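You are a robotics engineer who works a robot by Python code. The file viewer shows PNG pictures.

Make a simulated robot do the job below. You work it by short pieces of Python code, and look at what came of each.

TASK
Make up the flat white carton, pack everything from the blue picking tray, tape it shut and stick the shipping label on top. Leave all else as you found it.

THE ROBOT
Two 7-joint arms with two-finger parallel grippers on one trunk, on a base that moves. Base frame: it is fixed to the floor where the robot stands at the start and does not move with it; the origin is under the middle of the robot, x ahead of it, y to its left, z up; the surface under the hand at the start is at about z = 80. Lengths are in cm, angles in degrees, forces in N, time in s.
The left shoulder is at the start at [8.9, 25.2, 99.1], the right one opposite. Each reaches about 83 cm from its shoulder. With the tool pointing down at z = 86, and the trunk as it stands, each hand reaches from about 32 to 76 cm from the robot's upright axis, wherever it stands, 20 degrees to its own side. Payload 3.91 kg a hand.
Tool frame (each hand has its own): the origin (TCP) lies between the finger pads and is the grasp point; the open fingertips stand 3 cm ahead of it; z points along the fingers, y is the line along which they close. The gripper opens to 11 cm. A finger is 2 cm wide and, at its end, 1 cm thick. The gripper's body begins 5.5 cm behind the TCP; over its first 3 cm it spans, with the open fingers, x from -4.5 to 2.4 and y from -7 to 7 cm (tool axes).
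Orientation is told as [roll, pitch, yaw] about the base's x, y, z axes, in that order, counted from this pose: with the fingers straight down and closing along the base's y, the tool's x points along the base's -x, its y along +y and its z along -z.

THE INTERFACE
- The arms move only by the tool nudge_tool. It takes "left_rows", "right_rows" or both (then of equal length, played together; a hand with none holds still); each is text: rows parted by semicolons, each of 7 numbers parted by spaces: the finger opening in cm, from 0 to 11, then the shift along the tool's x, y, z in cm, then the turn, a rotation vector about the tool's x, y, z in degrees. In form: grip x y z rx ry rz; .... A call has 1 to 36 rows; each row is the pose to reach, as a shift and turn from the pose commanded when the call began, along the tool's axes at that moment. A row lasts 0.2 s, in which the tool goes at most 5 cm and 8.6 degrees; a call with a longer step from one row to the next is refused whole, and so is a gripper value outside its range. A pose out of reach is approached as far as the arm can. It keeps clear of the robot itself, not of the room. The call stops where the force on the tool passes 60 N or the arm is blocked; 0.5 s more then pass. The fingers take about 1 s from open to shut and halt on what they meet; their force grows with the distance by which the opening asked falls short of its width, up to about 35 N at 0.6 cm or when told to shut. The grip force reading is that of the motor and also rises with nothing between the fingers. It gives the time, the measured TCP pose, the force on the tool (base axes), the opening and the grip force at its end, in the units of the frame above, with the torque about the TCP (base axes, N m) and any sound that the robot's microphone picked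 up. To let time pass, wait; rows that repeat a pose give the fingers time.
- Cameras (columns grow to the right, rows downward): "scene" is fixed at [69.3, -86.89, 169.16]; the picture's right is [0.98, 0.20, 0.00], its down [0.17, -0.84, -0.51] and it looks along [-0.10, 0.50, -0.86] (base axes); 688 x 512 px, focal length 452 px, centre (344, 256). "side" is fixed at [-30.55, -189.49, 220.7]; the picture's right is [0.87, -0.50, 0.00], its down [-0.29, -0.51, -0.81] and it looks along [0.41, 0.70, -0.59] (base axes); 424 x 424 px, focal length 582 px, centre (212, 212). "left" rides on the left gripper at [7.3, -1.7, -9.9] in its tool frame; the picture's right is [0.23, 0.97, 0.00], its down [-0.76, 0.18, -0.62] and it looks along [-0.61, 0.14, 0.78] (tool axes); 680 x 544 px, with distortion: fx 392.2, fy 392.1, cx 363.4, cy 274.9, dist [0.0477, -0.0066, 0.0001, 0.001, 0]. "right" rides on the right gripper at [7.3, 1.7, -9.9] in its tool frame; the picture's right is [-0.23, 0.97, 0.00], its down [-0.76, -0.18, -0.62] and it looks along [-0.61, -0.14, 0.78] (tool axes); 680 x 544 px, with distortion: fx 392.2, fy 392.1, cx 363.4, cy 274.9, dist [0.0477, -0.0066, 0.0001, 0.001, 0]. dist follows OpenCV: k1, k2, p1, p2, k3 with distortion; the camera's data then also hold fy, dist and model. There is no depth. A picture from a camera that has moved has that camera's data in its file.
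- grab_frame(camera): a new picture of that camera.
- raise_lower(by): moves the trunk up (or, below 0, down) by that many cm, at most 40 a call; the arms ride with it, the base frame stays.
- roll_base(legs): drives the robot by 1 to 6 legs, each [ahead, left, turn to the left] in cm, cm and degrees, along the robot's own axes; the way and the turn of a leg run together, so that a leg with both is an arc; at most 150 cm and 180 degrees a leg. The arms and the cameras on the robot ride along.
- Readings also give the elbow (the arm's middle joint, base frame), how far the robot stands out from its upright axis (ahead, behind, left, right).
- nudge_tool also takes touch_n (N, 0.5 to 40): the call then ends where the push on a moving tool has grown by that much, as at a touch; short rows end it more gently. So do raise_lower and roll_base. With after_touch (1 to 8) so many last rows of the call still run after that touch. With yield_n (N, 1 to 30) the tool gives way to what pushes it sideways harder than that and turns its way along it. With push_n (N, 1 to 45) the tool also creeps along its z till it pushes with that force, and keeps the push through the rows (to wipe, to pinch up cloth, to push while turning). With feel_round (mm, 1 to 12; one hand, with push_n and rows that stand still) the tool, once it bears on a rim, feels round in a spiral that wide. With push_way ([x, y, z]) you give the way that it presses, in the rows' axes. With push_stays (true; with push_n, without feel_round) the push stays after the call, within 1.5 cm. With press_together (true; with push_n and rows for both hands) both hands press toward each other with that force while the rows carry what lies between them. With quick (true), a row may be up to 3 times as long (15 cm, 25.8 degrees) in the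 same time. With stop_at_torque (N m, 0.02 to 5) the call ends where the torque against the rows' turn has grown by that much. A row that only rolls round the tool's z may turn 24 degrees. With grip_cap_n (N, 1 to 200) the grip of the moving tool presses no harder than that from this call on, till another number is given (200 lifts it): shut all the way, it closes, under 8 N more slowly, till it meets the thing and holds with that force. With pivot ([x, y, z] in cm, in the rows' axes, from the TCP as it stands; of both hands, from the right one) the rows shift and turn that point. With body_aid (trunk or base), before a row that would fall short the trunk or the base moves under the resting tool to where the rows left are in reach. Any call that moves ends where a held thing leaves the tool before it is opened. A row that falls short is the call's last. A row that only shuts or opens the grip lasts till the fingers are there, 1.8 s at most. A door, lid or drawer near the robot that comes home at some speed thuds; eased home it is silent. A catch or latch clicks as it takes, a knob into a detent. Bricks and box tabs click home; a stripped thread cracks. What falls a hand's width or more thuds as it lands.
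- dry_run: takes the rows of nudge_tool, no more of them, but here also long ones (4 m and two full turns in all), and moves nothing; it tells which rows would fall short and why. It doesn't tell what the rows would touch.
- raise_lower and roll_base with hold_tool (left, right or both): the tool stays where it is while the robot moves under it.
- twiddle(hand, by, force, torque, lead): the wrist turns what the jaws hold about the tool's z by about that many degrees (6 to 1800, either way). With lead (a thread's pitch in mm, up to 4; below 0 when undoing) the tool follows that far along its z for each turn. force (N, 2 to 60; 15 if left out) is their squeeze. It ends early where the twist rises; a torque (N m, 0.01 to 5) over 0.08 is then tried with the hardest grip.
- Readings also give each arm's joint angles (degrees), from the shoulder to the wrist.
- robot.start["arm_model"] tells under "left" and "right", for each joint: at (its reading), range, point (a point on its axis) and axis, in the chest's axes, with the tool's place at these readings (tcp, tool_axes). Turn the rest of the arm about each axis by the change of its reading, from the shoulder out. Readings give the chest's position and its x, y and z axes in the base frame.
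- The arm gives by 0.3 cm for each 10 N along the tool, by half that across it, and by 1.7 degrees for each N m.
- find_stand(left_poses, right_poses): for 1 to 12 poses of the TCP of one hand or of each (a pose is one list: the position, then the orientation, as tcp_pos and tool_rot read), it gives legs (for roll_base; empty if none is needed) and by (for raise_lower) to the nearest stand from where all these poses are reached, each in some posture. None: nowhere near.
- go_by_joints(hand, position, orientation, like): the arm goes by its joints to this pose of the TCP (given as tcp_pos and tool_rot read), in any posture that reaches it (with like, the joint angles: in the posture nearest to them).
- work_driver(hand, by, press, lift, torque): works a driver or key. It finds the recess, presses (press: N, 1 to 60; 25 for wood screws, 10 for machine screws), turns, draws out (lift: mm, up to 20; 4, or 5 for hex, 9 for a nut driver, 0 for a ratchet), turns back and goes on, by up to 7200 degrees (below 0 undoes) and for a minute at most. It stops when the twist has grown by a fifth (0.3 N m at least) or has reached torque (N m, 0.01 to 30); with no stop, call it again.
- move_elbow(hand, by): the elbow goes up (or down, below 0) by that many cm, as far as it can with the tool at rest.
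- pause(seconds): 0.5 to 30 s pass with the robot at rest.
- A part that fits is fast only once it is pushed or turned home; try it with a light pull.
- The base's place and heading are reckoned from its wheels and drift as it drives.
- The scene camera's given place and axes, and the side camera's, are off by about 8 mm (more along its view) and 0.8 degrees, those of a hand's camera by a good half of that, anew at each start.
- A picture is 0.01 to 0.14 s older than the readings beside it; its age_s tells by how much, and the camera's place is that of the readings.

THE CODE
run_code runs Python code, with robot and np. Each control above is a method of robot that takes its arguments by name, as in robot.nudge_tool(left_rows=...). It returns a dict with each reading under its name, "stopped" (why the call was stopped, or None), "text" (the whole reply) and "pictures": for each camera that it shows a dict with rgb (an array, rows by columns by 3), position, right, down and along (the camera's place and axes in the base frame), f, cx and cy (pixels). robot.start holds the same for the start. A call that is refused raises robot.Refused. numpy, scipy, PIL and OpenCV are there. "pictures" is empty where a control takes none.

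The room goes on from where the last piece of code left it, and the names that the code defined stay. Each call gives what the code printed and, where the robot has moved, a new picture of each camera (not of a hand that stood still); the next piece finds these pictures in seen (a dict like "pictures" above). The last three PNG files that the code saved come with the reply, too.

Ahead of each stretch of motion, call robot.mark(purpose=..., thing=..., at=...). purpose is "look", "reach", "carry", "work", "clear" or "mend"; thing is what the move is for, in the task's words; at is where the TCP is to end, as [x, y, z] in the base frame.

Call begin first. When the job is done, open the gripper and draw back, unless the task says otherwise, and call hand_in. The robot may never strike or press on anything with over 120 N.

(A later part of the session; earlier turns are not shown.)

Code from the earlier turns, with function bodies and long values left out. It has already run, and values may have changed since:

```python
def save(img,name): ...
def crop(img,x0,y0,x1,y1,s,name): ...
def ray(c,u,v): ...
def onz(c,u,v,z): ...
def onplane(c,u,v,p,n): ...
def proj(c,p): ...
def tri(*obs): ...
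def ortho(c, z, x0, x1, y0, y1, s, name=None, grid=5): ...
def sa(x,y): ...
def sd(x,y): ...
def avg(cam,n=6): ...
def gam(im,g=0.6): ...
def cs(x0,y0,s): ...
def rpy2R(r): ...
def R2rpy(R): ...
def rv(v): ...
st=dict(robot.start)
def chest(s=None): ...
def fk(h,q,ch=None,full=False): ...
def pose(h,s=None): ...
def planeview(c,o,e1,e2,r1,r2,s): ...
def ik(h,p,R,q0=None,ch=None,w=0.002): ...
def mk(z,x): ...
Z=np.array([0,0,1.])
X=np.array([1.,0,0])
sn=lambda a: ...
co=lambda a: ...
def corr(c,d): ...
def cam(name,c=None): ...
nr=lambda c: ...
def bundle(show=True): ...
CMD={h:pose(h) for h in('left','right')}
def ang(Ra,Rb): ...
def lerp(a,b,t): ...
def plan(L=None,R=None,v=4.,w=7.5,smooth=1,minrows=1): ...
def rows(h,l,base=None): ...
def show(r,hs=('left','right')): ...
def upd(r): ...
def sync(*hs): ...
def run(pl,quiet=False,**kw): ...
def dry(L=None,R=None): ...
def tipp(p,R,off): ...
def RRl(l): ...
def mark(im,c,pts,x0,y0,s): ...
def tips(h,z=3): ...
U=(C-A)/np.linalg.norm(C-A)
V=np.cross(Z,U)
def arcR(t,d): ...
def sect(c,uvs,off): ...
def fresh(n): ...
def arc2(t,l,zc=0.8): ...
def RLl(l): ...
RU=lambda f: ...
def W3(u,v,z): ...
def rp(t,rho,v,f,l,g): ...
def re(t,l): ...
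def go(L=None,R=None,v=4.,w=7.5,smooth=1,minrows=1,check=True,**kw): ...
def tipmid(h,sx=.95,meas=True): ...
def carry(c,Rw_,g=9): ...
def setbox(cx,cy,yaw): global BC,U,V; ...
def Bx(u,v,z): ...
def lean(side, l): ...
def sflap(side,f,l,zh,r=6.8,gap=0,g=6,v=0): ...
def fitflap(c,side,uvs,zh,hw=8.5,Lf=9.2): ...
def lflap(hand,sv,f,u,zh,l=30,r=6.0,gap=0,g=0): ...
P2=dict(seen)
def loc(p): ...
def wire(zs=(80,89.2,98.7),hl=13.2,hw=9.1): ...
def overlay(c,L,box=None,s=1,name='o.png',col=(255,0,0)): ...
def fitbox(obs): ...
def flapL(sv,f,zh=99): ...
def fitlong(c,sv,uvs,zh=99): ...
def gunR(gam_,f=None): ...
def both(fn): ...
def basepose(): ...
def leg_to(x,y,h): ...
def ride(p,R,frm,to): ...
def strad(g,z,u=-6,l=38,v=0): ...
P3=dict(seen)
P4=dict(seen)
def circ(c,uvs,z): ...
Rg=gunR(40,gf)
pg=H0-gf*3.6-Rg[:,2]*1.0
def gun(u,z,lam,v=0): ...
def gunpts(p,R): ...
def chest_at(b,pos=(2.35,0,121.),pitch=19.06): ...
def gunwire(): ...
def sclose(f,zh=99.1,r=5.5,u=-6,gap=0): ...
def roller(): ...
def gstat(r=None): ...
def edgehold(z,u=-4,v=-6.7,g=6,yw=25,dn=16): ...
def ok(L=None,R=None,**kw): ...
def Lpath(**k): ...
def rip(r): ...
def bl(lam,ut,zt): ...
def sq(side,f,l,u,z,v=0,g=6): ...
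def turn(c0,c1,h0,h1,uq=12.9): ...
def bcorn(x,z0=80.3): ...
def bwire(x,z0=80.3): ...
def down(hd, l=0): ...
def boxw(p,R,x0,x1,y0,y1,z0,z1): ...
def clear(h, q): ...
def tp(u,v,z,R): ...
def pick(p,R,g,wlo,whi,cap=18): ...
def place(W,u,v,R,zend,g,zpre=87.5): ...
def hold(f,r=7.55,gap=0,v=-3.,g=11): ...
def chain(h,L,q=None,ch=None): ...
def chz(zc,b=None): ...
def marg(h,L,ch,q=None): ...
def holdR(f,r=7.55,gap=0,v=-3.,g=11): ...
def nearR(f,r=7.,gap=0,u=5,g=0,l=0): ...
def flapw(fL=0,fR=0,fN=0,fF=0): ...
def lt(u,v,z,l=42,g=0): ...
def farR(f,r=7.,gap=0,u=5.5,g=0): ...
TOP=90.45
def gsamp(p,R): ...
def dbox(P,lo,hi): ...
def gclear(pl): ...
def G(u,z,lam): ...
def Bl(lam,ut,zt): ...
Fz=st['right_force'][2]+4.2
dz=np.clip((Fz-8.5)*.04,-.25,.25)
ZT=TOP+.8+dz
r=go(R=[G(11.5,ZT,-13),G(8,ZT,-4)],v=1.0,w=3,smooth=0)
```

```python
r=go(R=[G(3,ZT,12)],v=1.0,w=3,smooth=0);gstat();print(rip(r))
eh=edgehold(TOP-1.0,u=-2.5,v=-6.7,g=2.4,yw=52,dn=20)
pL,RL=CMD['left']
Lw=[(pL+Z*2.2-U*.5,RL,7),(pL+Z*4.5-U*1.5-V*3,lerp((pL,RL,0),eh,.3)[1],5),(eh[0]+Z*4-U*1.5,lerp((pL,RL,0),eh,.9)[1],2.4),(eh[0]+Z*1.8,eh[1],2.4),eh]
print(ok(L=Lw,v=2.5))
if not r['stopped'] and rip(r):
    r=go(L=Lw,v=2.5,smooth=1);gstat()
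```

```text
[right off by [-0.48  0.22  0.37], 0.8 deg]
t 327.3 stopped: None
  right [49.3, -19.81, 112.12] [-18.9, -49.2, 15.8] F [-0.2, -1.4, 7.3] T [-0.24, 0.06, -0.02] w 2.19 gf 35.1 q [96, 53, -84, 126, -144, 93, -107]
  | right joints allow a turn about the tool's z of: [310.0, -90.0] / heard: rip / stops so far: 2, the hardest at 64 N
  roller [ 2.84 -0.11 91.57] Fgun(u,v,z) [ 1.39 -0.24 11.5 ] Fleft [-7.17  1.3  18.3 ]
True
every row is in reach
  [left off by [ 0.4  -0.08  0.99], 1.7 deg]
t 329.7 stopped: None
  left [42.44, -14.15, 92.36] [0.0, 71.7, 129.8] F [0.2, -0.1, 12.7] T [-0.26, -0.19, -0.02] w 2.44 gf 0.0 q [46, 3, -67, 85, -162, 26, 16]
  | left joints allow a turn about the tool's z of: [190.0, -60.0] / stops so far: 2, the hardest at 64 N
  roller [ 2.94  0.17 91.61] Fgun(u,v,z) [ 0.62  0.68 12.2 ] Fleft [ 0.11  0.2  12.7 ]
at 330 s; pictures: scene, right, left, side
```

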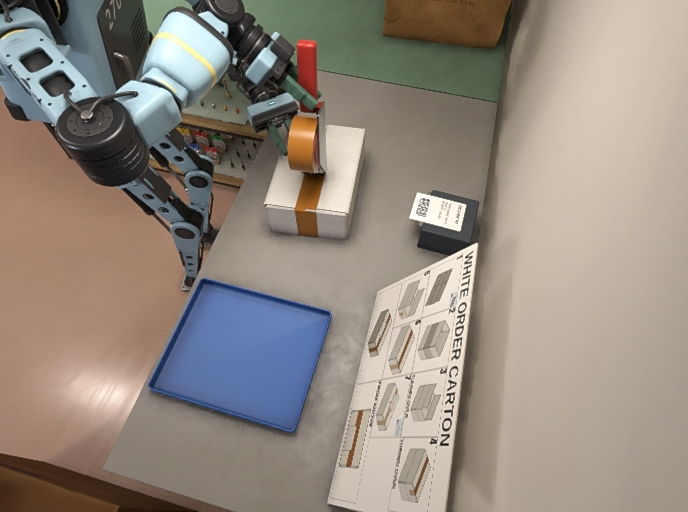

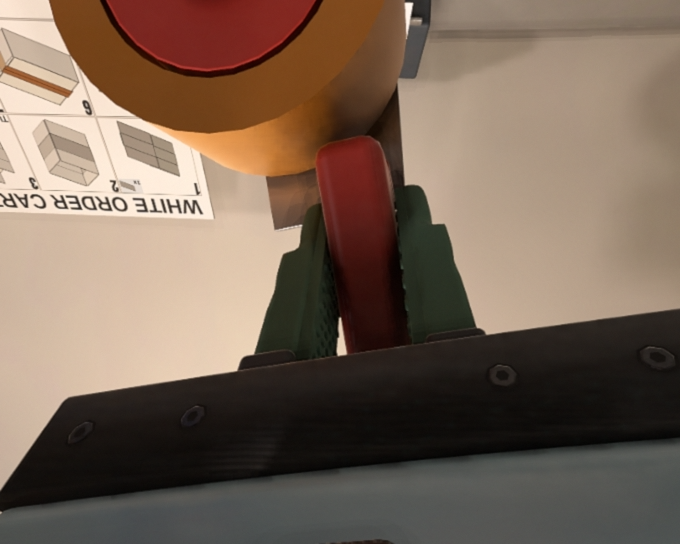

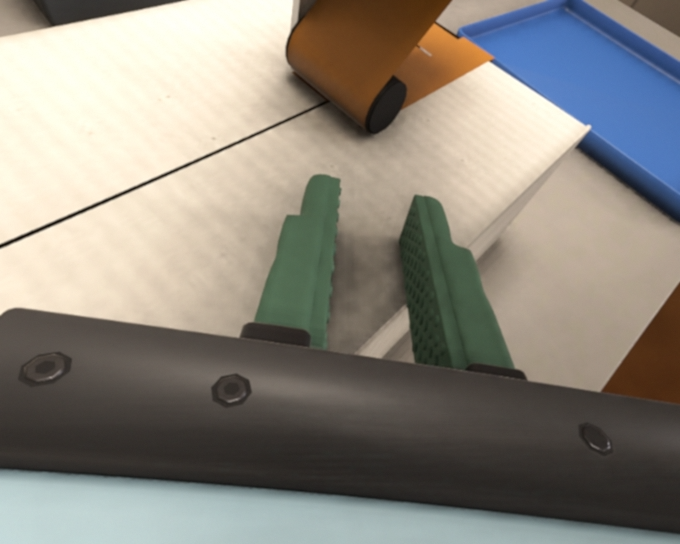

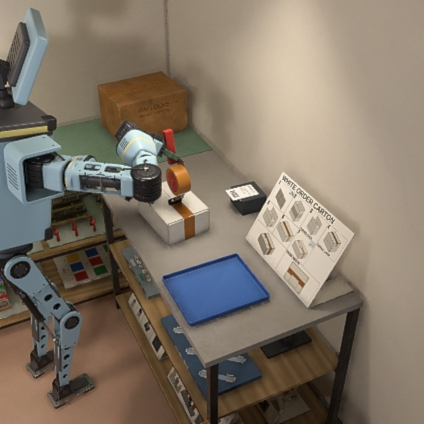

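```python
print(ok(R=[G(-4,ZT,27),G(-11.5,ZT,43),G(-15,TOP-.5,45),G(-13.6,TOP-4,46)],v=2,w=5))
r=go(R=[G(-4,ZT,27)],v=1.2,w=3,smooth=0);gstat();print(rip(r))
Fz=st['right_force'][2]+4.2
if not r['stopped'] and rip(r) and Fz>5:
    ZT2=ZT+np.clip((Fz-8.5)*.06,-.2,.2)-.08
    r=go(R=[G(-11.6,ZT2,43)],v=1.2,w=3,smooth=0);gstat();print(rip(r),ZT2-TOP)
```

```text
every row is in reach
  [right off by [-0.29 -0.14  0.25], 1.3 deg]
t 332.4 stopped: None
  right [49.15, -7.9, 110.96] [-40.1, -42.9, 31.0] F [0.8, -0.5, 9.5] T [-0.86, -0.06, -0.02] w 2.19 gf 35.0 q [108, 24, -102, 111, -138, 104, -100]
  | right joints allow a turn about the tool's z of: [290.0, -90.0] / heard: rip, rip / stops so far: 2, the hardest at 64 N
  roller [-3.47 -0.05 91.57] Fgun(u,v,z) [ 0.52  0.79 13.7 ] Fleft [-0.78  0.72 10.4 ]
True
t 335.0 stopped: None
  right [48.93, 4.85, 108.48] [-56.6, -33.6, 41.1] F [-0.5, 0.1, 3.3] T [-0.57, 0.03, -0.04] w 2.19 gf 34.7 q [111, -6, -114, 82, -127, 104, -105]
  | right joints allow a turn about the tool's z of: [290.0, -70.0] / heard: rip, rip / stops so far: 2, the hardest at 64 N
  roller [-11.18  -0.03  91.74] Fgun(u,v,z) [-0.11 -0.5   7.5 ] Fleft [ 0.62  0.58 10.  ]
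True 0.8520000000000039
at 335 s; pictures: scene, right, side
```

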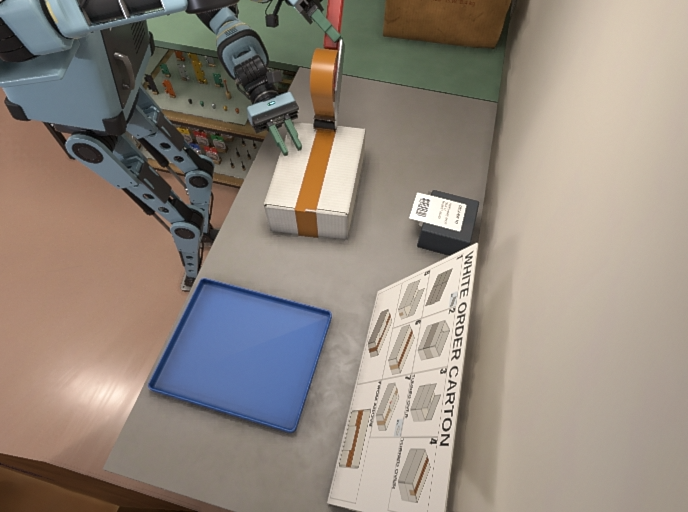

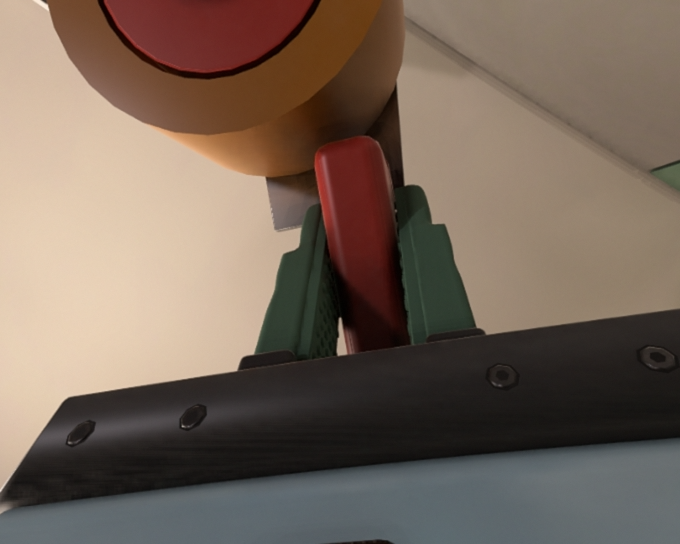

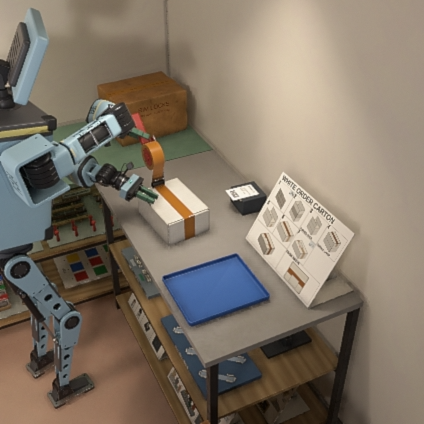

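```python
eh2=(CMD['left'][0]-Z*.6,CMD['left'][1],2.4)
Rw=[G(-13.1,ZT2,44),G(-14.2,TOP+.7,45),G(-14.8,TOP+.1,46),G(-14.9,TOP-.7,46)]
r=go(L=[eh2]*4,R=Rw,v=.6,smooth=0);gstat();print(rip(r))
if not r['stopped'] and np.linalg.norm(np.array(st['right_force'])+[0,0,4.2])<9:
    r=go(R=[G(-13.5,TOP-1.0,46)],v=.5,smooth=0);gstat();print(rip(r))
```

```text
[left off by [ 0.25 -0.15  1.39], 2.6 deg]
t 337.4 stopped: None
  left [42.29, -14.22, 92.16] [0.0, 72.6, 130.0] F [-0.2, 0.5, 18.9] T [-0.43, -0.3, 0.04] w 2.46 gf 0.1 q [42, 1, -63, 85, -159, 26, 7]
  right [48.8, 9.01, 105.92] [-58.0, -32.8, 42.3] F [0.1, -1.2, -3.7] T [0.32, 0.03, 0.0] w 2.19 gf 34.9 q [107, -15, -116, 69, -128, 102, -108]
  | left joints allow a turn about the tool's z of: [190.0, -50.0] / right joints allow a turn about the tool's z of: [300.0, -40.0] / stops so far: 2, the hardest at 64 N
  roller [-14.94   0.09  89.48] Fgun(u,v,z) [1.2  0.07 0.5 ] Fleft [-0.51 -0.19 18.9 ]
False
  [right off by [-0.24  0.23  0.03], 1.7 deg]
t 338.2 stopped: None
  right [48.76, 7.97, 105.81] [-56.9, -33.5, 41.6] F [-0.7, 4.1, -3.0] T [1.05, 0.1, 0.1] w 2.19 gf 35.6 q [108, -12, -116, 73, -128, 102, -106]
  | right joints allow a turn about the tool's z of: [290.0, -60.0] / heard: rip / stops so far: 2, the hardest at 64 N
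  roller [-14.23  -0.02  89.12] Fgun(u,v,z) [-4.12 -0.59  1.2 ] Fleft [ 0.31  0.39 20.  ]
True
at 338 s; pictures: scene, right, side
```

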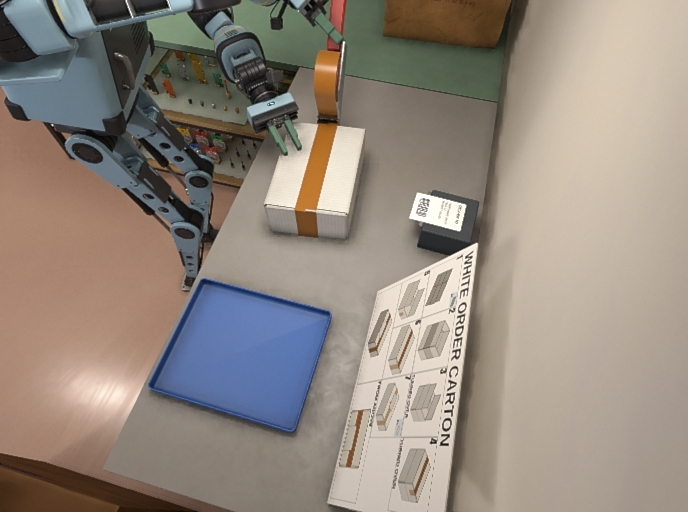

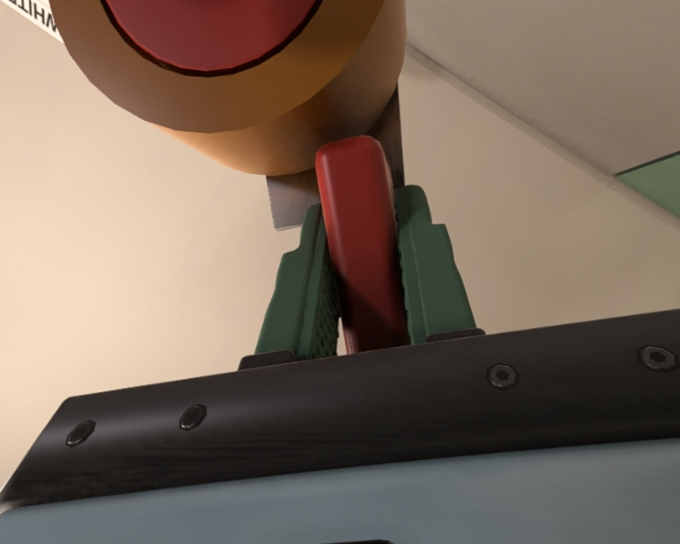

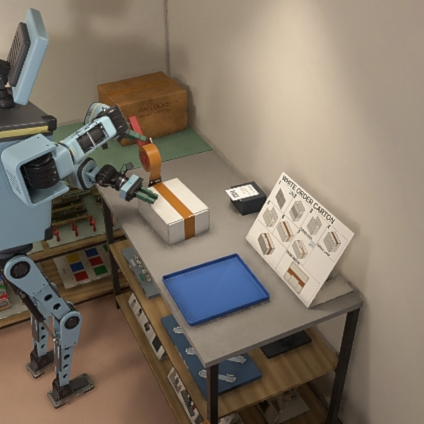

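```python
r=go(R=[G(-13.25,TOP-1.4,46),G(-13.25,TOP-3.3,42)],v=.6,w=3,smooth=0);gstat();print(rip(r))
if not r['stopped'] and np.linalg.norm(np.array(st['right_force'])+[0,0,4.2])<9:
    r=go(R=[G(-13.4,TOP-4.1,36),Bl(28,-12.3,TOP-2.2)],v=.6,w=2.5,smooth=0);gstat();print(r['text'].split('\n')[-3:])
    print(loc(gunpts(*pose('right'))['blade']))
```

```text
[right off by [-0.29  0.56  0.51], 1.4 deg]
t 339.4 stopped: None
  right [48.75, 6.88, 104.83] [-54.0, -35.9, 40.4] F [-0.8, 11.1, 8.6] T [0.6, 0.03, 0.18] w 2.19 gf 35.0 q [107, -9, -116, 77, -129, 101, -102]
  | right joints allow a turn about the tool's z of: [290.0, -70.0] / heard: snap / stops so far: 2, the hardest at 64 N
  roller [-14.15   0.13  87.47] Fgun(u,v,z) [-11.12  -0.49  12.8 ] Fleft [-0.37  1.01 20.2 ]
True
at 339 s; pictures: scene, right, side
```

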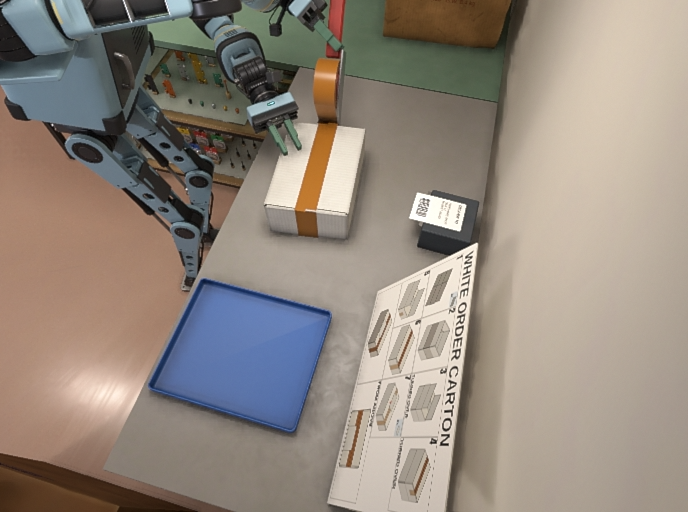

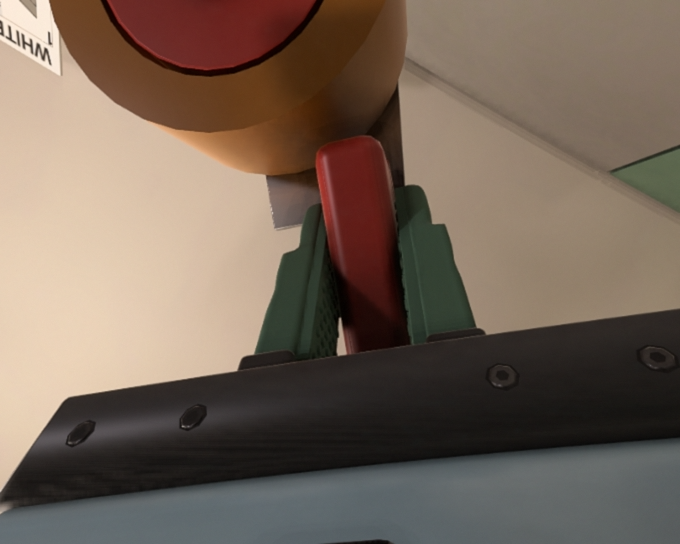

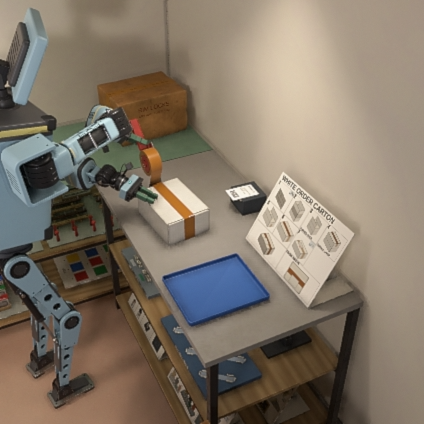

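```python
robot.mark(purpose='clear',thing='tape gun off the carton',at=G(-17,TOP+3,35)[0].round(1).tolist())
r=go(R=[G(-14.6,TOP-2.8,42),G(-16,TOP-2.2,40)],v=.8,w=3,smooth=0);gstat()
pL,RL=CMD['left']
e3=edgehold(TOP+1.8,u=-12.5,v=-8.5,g=2.4,yw=50,dn=24)
Lw=[(pL+Z*3.2,RL,2.4),e3];Rw=[G(-16.5,TOP+2,32),G(-15.5,TOP+7,25)]
print(ok(L=Lw,R=Rw))
r=go(L=Lw,R=Rw,v=2.5)
cL=fresh('left');overlay(cL,wire((80,TOP),13.1,9.1),None,1.5,'a.png',(0,255,0))
```

```text
t 340.4 stopped: None
  right [48.89, 8.37, 105.66] [-52.7, -36.2, 38.9] F [-0.5, 0.8, -3.7] T [0.28, 0.04, 0.01] w 2.19 gf 35.5 q [108, -12, -115, 73, -128, 100, -104]
  | right joints allow a turn about the tool's z of: [290.0, -70.0] / stops so far: 2, the hardest at 64 N
  roller [-15.93   0.05  88.1 ] Fgun(u,v,z) [-0.81 -0.48  0.5 ] Fleft [ 0.19 -0.51 19.4 ]
every row is in reach
  [left off by [0.13 0.11 0.27], 0.5 deg]
t 342.9 stopped: None
  left [40.12, -4.17, 94.61] [-0.3, 66.4, 131.6] F [-1.0, -0.1, -0.3] T [-0.01, 0.04, -0.01] w 2.46 gf 0.0 q [41, 16, -58, 105, -153, 39, 8]
  right [49.33, 2.94, 117.15] [-35.6, -44.3, 28.1] F [0.5, 0.1, -4.4] T [0.21, -0.01, 0.0] w 2.19 gf 34.9 q [120, 6, -104, 94, -123, 100, -98]
  | left joints allow a turn about the tool's z of: [210.0, -90.0] / right joints allow a turn about the tool's z of: [280.0, -80.0] / stops so far: 2, the hardest at 64 N
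at 343 s; pictures: scene, right, left, side, a.png
```

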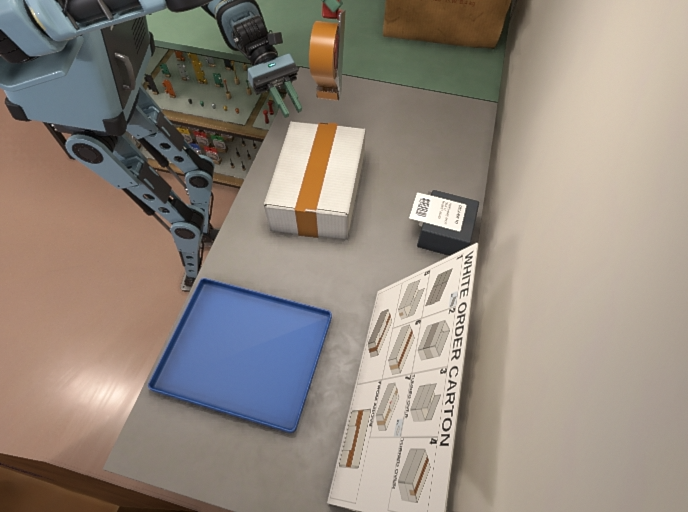

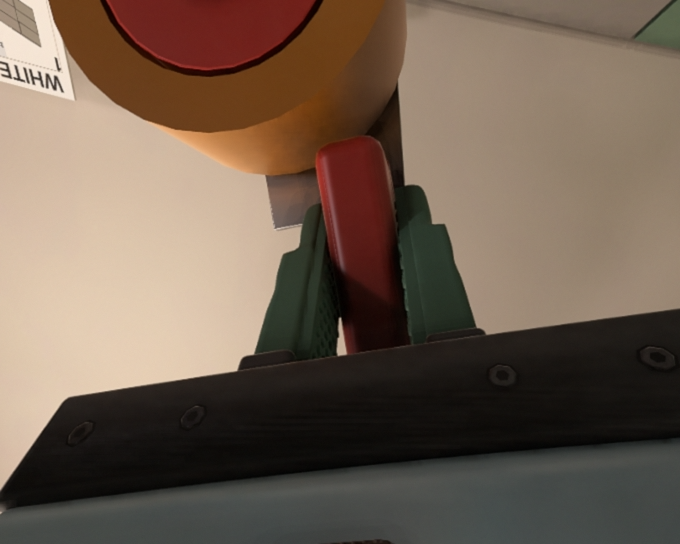

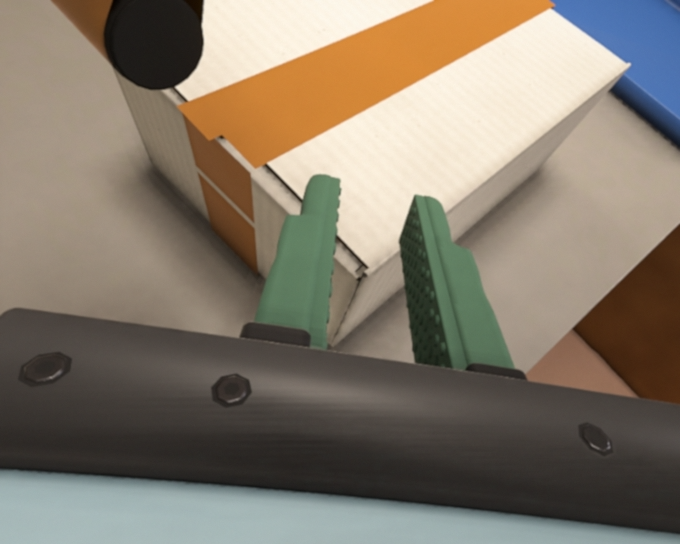

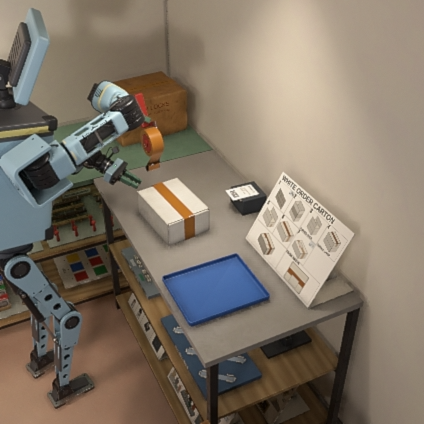

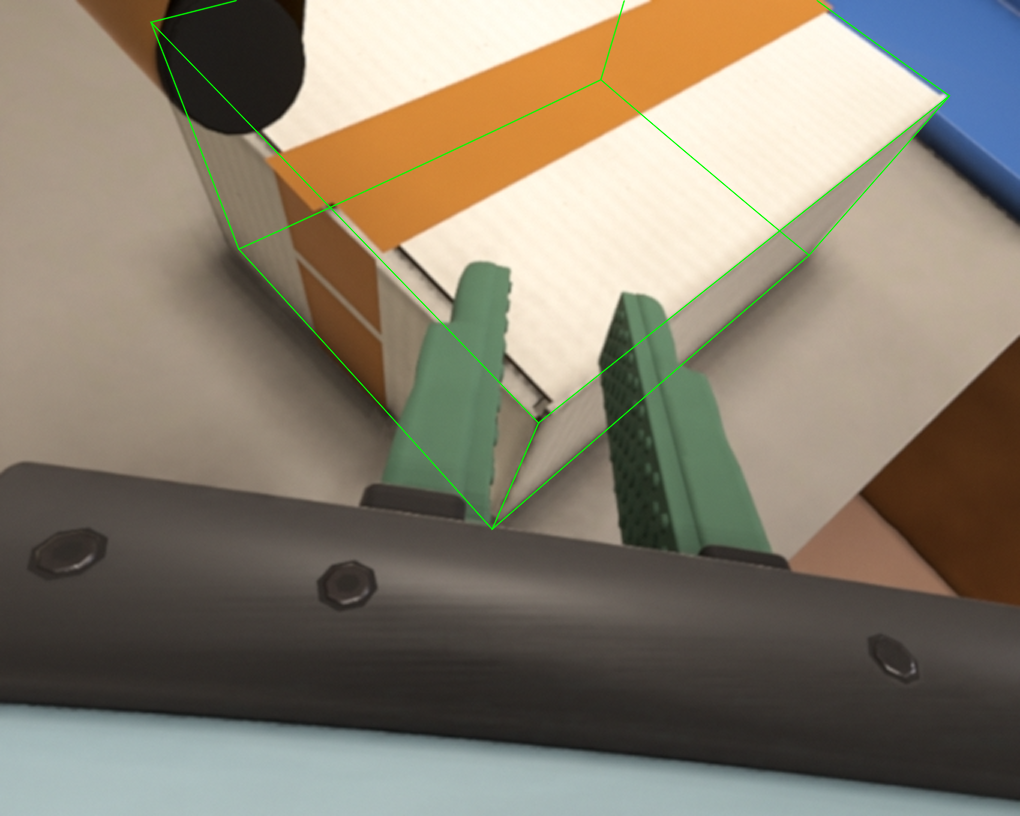

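```python
print('left tail end',[loc(onplane(cL,*q,Bx(-13.05,0,85),U)).round(2) for q in[(198,168),(254,221),(200,174),(255,226),(258,270)]])
print('tape edges',[loc(onz(cL,*q,90.5)).round(2) for q in[(180,105),(254,167),(434,1),(553,9)]])
c,_=avg('scene',10);cS=cam('scene',c);SL=cS
crop(cS['rgb'],250,10,400,250,4,'a.png');crop(cS['rgb'],395,175,495,265,10,'b.png')
c,_=avg('side',10);cD=cam('side',c);crop(cD['rgb'],215,170,280,225,15,'c.png')
```

```text
left tail end [array([-13.05,   2.96,  85.57]), array([-13.05,  -2.09,  86.31]), array([-13.05,   2.9 ,  85.12]), array([-13.05,  -2.15,  85.9 ]), array([-13.05,  -2.1 ,  80.62])]
tape edges [array([-13.41,   2.35,  90.5 ]), array([-12.91,  -2.21,  90.5 ]), array([ 4.8 ,  2.31, 90.5 ]), array([12.69, -2.48, 90.5 ])]
at 343 s; pictures: a.png, b.png, c.png
```

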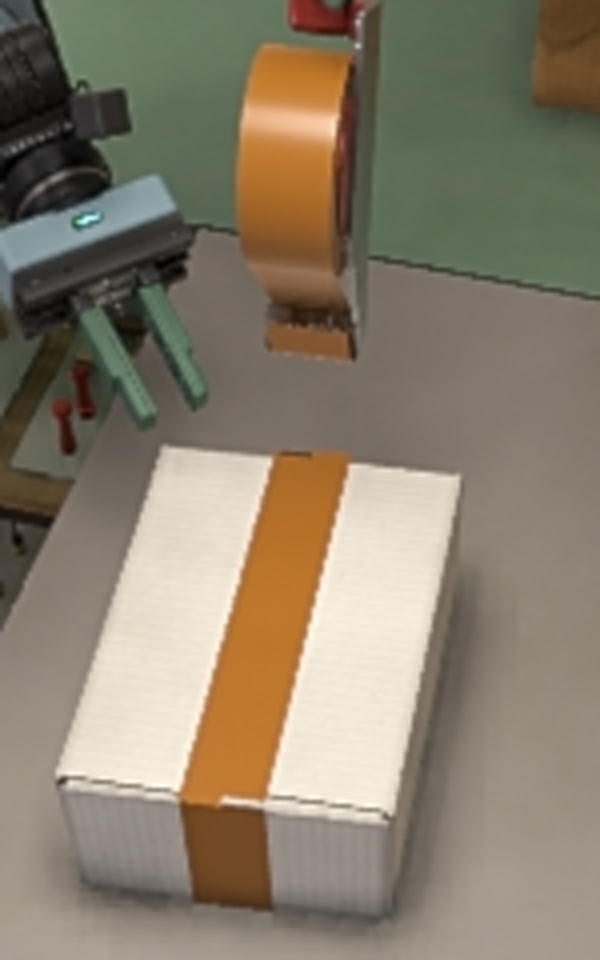

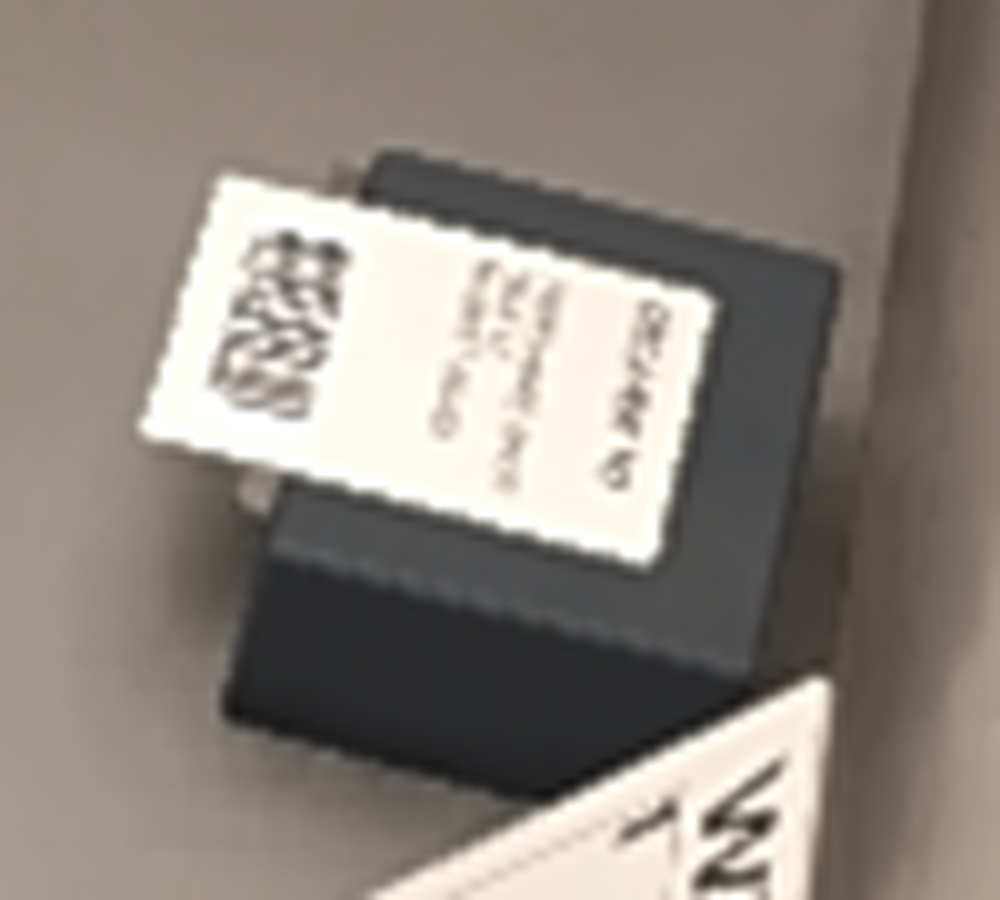

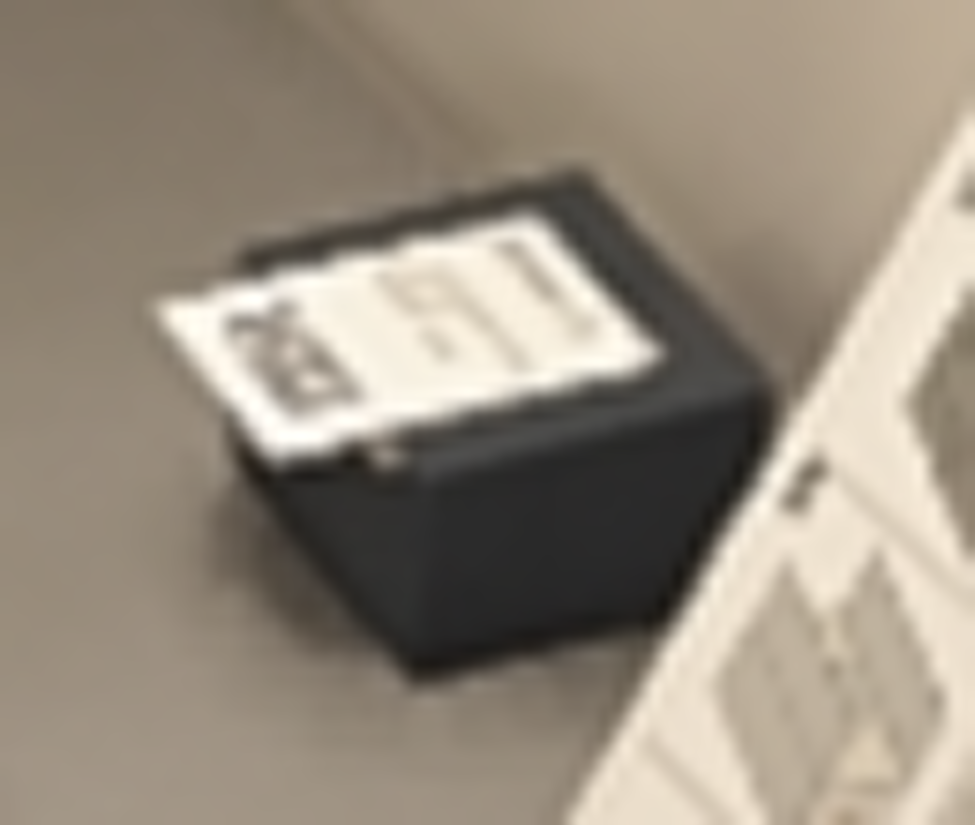

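```python
for n,P_ in (('a',P2),('b',P3),('c',P4)):
    save(P_['right']['rgb'],n+'.png');print(P_['right']['position'])
```

```text
[ 61.48 -17.7  120.23]
[ 63.07 -31.83 115.07]
[ 74.55 -19.91 115.14]
at 343 s; pictures: a.png, b.png, c.png
```

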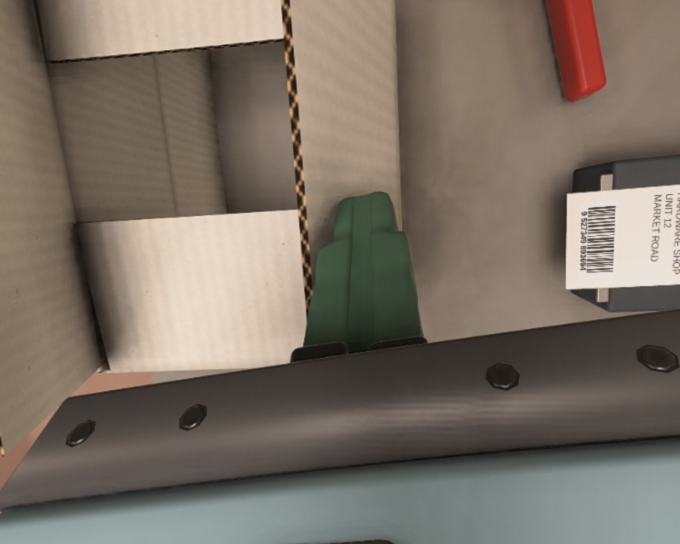

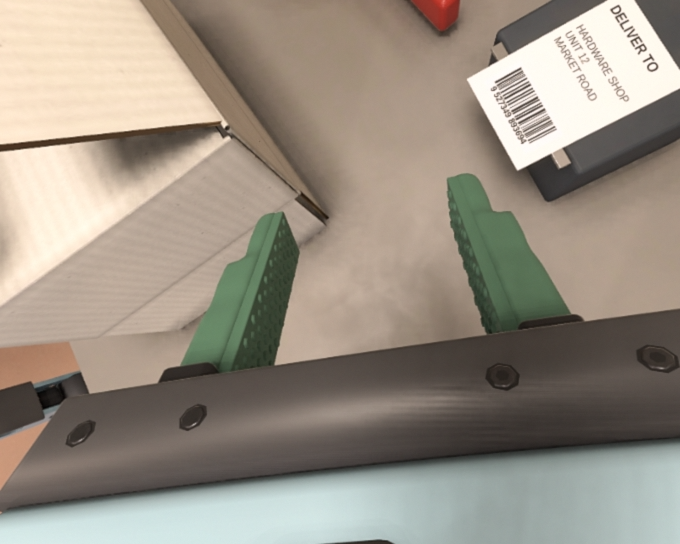

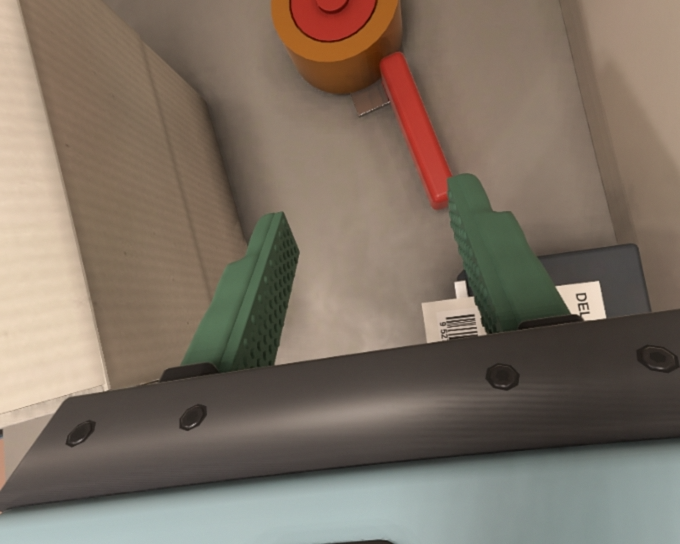

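```python
Ts=cs(395,175,10);Td=cs(215,170,15)
c2,c3,c4=[cam('right',P_['right']) for P_ in(P2,P3,P4)]
LB={}
for nm,o in {'FL':[(cS,*Ts(220,174)),(cD,*Td(152,303)),(c2,567,194),(c3,467,80),(c4,421,303)],
 'FR':[(cS,*Ts(138,435)),(cD,*Td(278,468)),(c2,566,289),(c3,518,170)],
 'BL':[(cS,*Ts(718,293)),(cD,*Td(535,212)),(c4,599,281)],
 'BR':[(cS,*Ts(655,568)),(cD,*Td(668,356))],
 'barL':[(c2,601,175),(c3,492,46),(c4,454,283)],'barR':[(c2,598,302),(c3,559,168)],
 'dispFRtop':[(cS,*Ts(268,550)),(cD,*Td(425,482))],'dispFRbot':[(cS,*Ts(222,715)),(cD,*Td(412,686))],'dispFLtop':[(cS,*Ts(375,152)),(cD,*Td(240,250))],'dispBL':[(cS,*Ts(845,265)),(cD,*Td(582,168))]}.items():
    p,e=tri(*o);LB[nm]=p;print(nm,p,e)
print(np.linalg.norm(LB['FL']-LB['FR']),np.linalg.norm(LB['FL']-LB['BL']),np.degrees(np.arctan2(*(LB['BL']-LB['FL'])[1::-1])),np.degrees(np.arctan2(*(LB['BR']-LB['FR'])[1::-1])))
ortho(c3,87.4,70,90,-33,-15,45,'a.png',grid=2)
ortho(cS,87.4,70,90,-33,-15,45,'b.png',grid=2)
```

```text
FL [ 73.98 -19.38  87.21] [0.09 0.17 0.18 0.17 0.06]
FR [ 73.21 -26.95  86.82] [0.18 0.18 0.11 0.17]
BL [ 85.42 -20.76  87.39] [0.04 0.17 0.13]
BR [ 84.47 -28.92  87.79] [0.11 0.11]
barL [ 76.58 -18.47  87.03] [0.2  0.21 0.06]
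barR [ 75.37 -28.35  87.05] [0.09 0.09]
dispFRtop [ 76.29 -29.54  86.87] [0.15 0.15]
dispFRbot [ 76.25 -29.48  80.02] [0.06 0.06]
dispFLtop [ 77.37 -18.43  87.51] [0.04 0.04]
dispBL [ 88.22 -19.16  87.11] [0.01 0.01]
7.620457295654331 11.518349110593103 -6.868159269152881 -9.925721068628315
at 343 s; pictures: a.png, b.png
```

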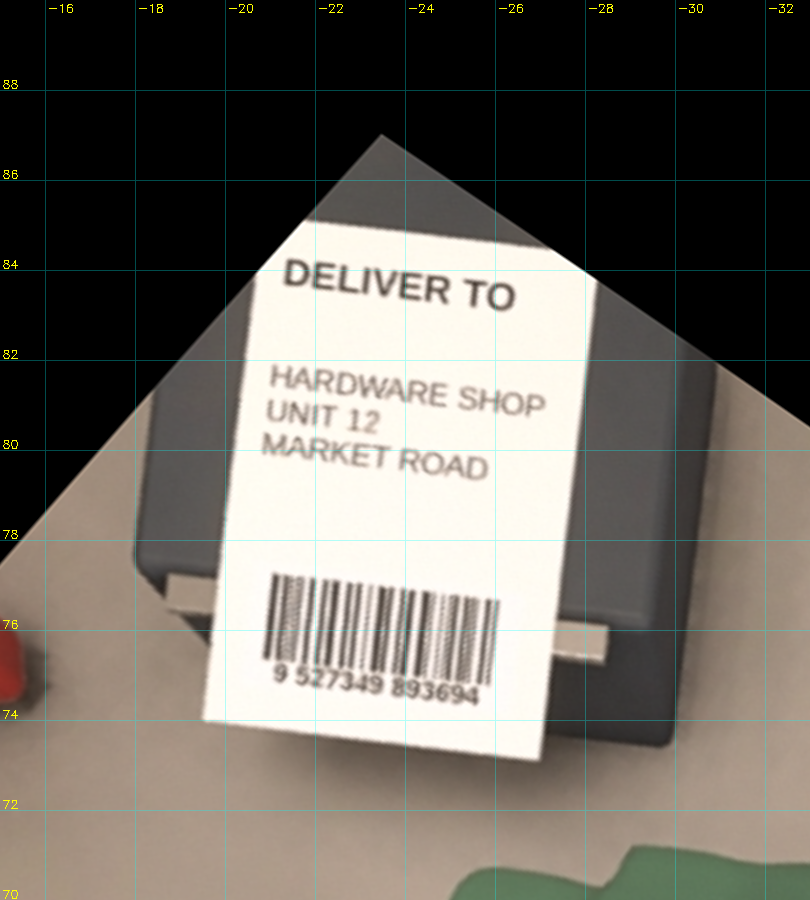

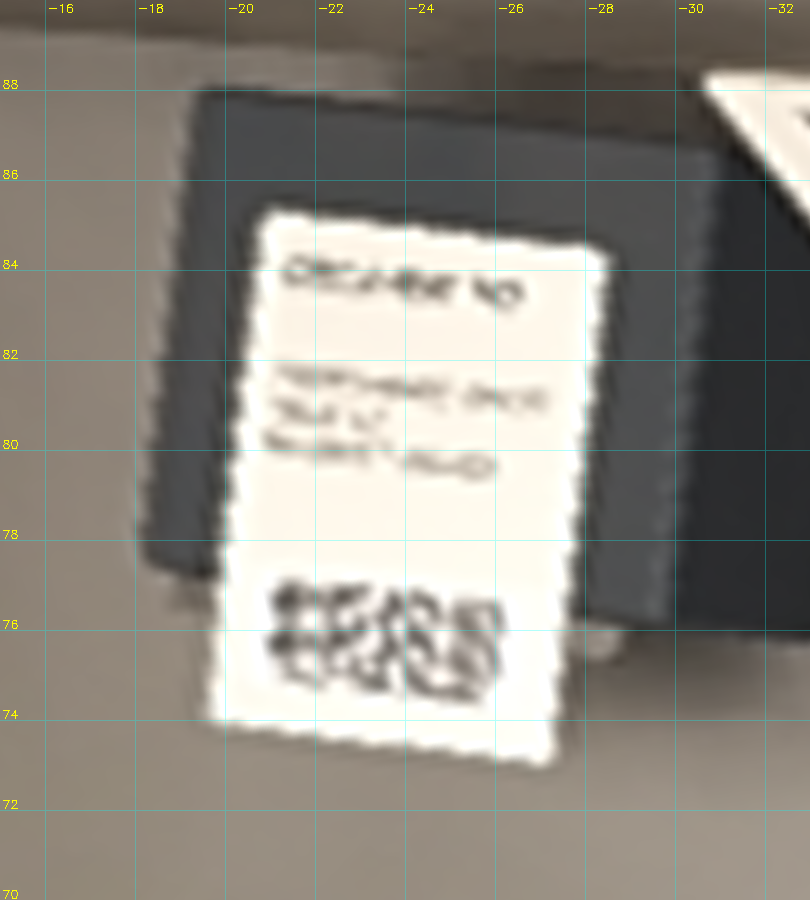

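```python
B1=np.array([4.2,-9.4,18.1]);B0=basepose()
LA=-6.6;la=np.array([co(LA),sn(LA),0]);lb=np.cross(Z,la);LF=np.array([73.58,-23.28,87.15])
def labR(rel,side=-1):
    z=rv(Z*rel)@la;return mk(z,np.cross(Z,z)*side)
def labpick(rel,dep=1.7,lat=0,back=0,g=2.5,side=-1):
    R=labR(rel,side);return (tipp(LF+la*dep+lb*lat,R,[0,0,3])-R[:,2]*back,R,g)
def labplace(pk,tilt,v,u=0,dz=0):
    # label frame: origin far-edge middle, x along label (away from the grip), z up
    Fo=LF+la*11.4;A=np.column_stack([la,lb,Z])
    ex=-U*co(tilt)-Z*sn(tilt);Bm=np.column_stack([ex,-V,np.cross(ex,-V)]);Q=Bm@A.T
    return (Bx(u-5.7,v,TOP+dz)+Q@(pk[0]-Fo),Q@pk[1],0)
old=(BC[0],BC[1],1.6)
for zc in (106,110):
  ch=chz(zc,B1)
  print(zc,marg('right',[('gunhi',(pg+Z*12-X*9,Rg,0)),('gun',(pg,Rg,0))],ch,q=[90,20,-70,60,-90,60,-40]))
  for yaw in (1.6,-25):
    setbox(50,-4.5,yaw)
    for rel in (0,15):
      for side in(-1,1):
        pk_=labpick(rel,side=side)
        print(' ',yaw,rel,side,marg('right',[('pre',labpick(rel,back=6,side=side)),('pick',pk_),('near',labplace(pk_,20,-4.5)),('far',labplace(pk_,20,4.5))],ch,q=[60,60,-60,90,-90,30,0 if side<0 else -150]))
setbox(*old)
```

```text
106 gunhi:36(q6) gun:40(q6)
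  1.6 0 -1 pre:17(q4) pick:28(q4) near:1(q4) far:20(q4)
  1.6 0 1 pre:12(q6) pick:21(q7) near:1(q4) far:20(q4)
  1.6 15 -1 pre:14(q4) pick:25(q4) near:13(q4) far:32(q4)
  1.6 15 1 pre:14(q4) pick:22(q7) near:13(q4) far:23(q7)
  -25 0 -1 pre:17(q4) pick:28(q4) near:1(q4)! far:1(q4)!
  -25 0 1 pre:12(q6) pick:21(q7) near:1(q4)! far:1(q3)!
  -25 15 -1 pre:14(q4) pick:25(q4) near:1(q4)! far:8(q4)
  -25 15 1 pre:14(q4) pick:22(q7) near:1(q4)! far:8(q4)
110 gunhi:40(q6) gun:36(q4)
  1.6 0 -1 pre:24(q4) pick:35(q4) near:5(q4) far:23(q4)
  1.6 0 1 pre:15(q6) pick:23(q6) near:1(q3) far:1(q3)
  1.6 15 -1 pre:21(q4) pick:32(q4) near:17(q4) far:36(q4)
  1.6 15 1 pre:19(q7) pick:24(q7) near:1(q3)! far:1(q3)
  -25 0 -1 pre:24(q4) pick:35(q4) near:1(q4)! far:1(q4)
  -25 0 1 pre:15(q6) pick:23(q6) near:1(q4)! far:1(q4)
  -25 15 -1 pre:21(q4) pick:32(q4) near:1(q4)! far:11(q4)
  -25 15 1 pre:19(q7) pick:24(q7) near:1(q4)! far:11(q4)
at 343 s; pictures: none, as the robot has not moved
```

```python
B1=np.array([3.3,-8.7,18.1]);B0=basepose();DZ=14.6
pr1,Rr1=ride(pg+np.array([-9,0,12.5]),Rg,B1,B0);pr1=pr1+Z*DZ
hv=strad(7,TOP+5.5);pl1,Rl1=ride(hv[0],hv[1],B1,B0)
print(pr1,pl1)
pR,RR=CMD['right'];pL,RL=CMD['left']
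Rw=[(pR+np.array([5,-3,1.5]),lerp((pR,RR,0),(pr1,Rr1,0),.3)[1],0),(pr1+np.array([-1,0,3]),lerp((pR,RR,0),(pr1,Rr1,0),.75)[1],0),(pr1,Rr1,0)]
Lw=[(pL+Z*1.5,lerp((pL,RL,0),(pl1,Rl1,0),.1)[1],3),((pL+pl1)/2+Z*2,lerp((pL,RL,0),(pl1,Rl1,0),.6)[1],5),(pl1,Rl1,7)]
PL=plan(Lw,Rw,smooth=2);print(len(PL['left']),ang(RR,Rr1))
dm=[]
for (p,R,g),(p2,R2,g2) in zip(PL['right'],PL['left']):
    Pg=gsamp(p,R);Pl=np.array([p2+R2@np.array(q) for q in([0,4,3],[0,-4,3],[0,5.5,-7],[0,-5.5,-7],[9,-1.7,-11],[0,0,-19])])
    dm.append(np.linalg.norm(Pg[:,None]-Pl[None],axis=2).min())
print(np.round(dm,1));print(gclear(PL['right']).min(0));print(ok(L=Lw,R=Rw,smooth=2))
```

```text
[ 60.38  -6.57 110.72] [ 41.6  -11.99  98.9 ]
19 137.92031608138964
[ 3.6  4.1  5.4  5.4  4.9  4.9  5.5  6.2  6.   5.5  5.8  5.5  5.2  5.5  5.7  6.9  7.8  9.4 10.6]
[15.6  5.9 26.3 26.6]
every row is in reach
at 343 s; pictures: scene, side
```

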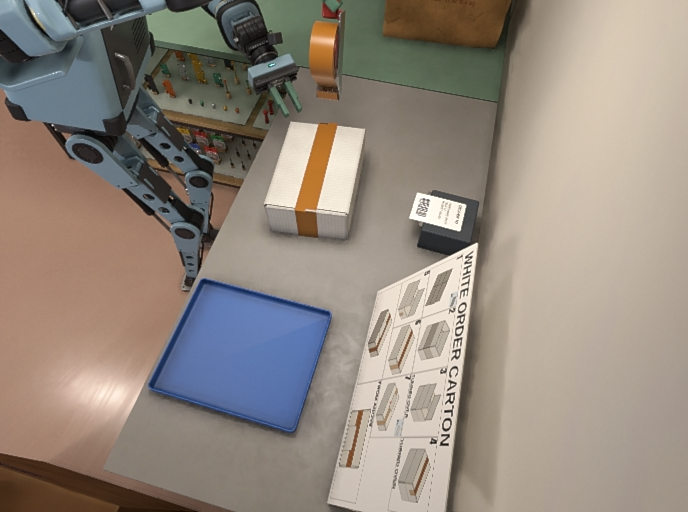

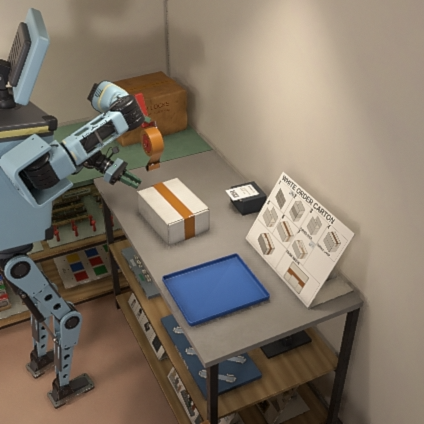

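```python
robot.mark(purpose='carry',thing='tape gun back to its place',at=pg.round(1).tolist())
r=go(L=Lw,R=Rw,smooth=2);print(st['left_elbow'],st['right_elbow'])
if not r['stopped']:
    r=robot.raise_lower(by=-DZ,hold_tool='left');upd(r);show(r);sync()
    print(st['chest position'],st['left_elbow'],st['right_elbow'],gclear([(*pose('right'),0)]))
```

```text
t 347.2 stopped: None
  left [41.71, -11.93, 99.09] [-0.1, 38.2, 83.8] F [0.7, -0.4, 0.0] T [0.01, 0.0, 0.01] w 7.0 gf 0.0 q [77, -2, -72, 70, -94, 69, -43]
  right [60.35, -6.7, 110.61] [0.2, 39.7, -92.4] F [0.4, 0.2, -3.6] T [-0.35, -0.08, 0.01] w 2.19 gf 35.5 q [91, 27, -64, 58, -79, 76, -51]
  | left joints allow a turn about the tool's z of: [120.0, -220.0] / right joints allow a turn about the tool's z of: [220.0, -120.0] / stops so far: 2, the hardest at 64 N
[23.71, 23.76, 111.24] [33.85, -34.43, 119.91]
t 350.0 stopped: None
  left [41.87, -11.88, 98.95] [-0.5, 38.4, 83.6] F [-0.6, 0.6, 0.0] T [0.01, 0.0, 0.02] w 7.0 gf 0.1 q [105, -2, -62, 87, -94, 82, -24]
  right [60.27, -6.72, 96.14] [0.3, 40.5, -92.4] F [0.6, 0.1, -4.8] T [-0.37, -0.07, 0.02] w 2.19 gf 34.7 q [102, 34, -55, 79, -85, 79, -40]
  | stops so far: 2, the hardest at 64 N
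[1.02, -1.81, 109.67] [30.95, 24.98, 101.22] [37.4, -37.93, 101.19] [[12.6  3.7 15.9 26.5]]
at 350 s; pictures: scene, right, left, side
```

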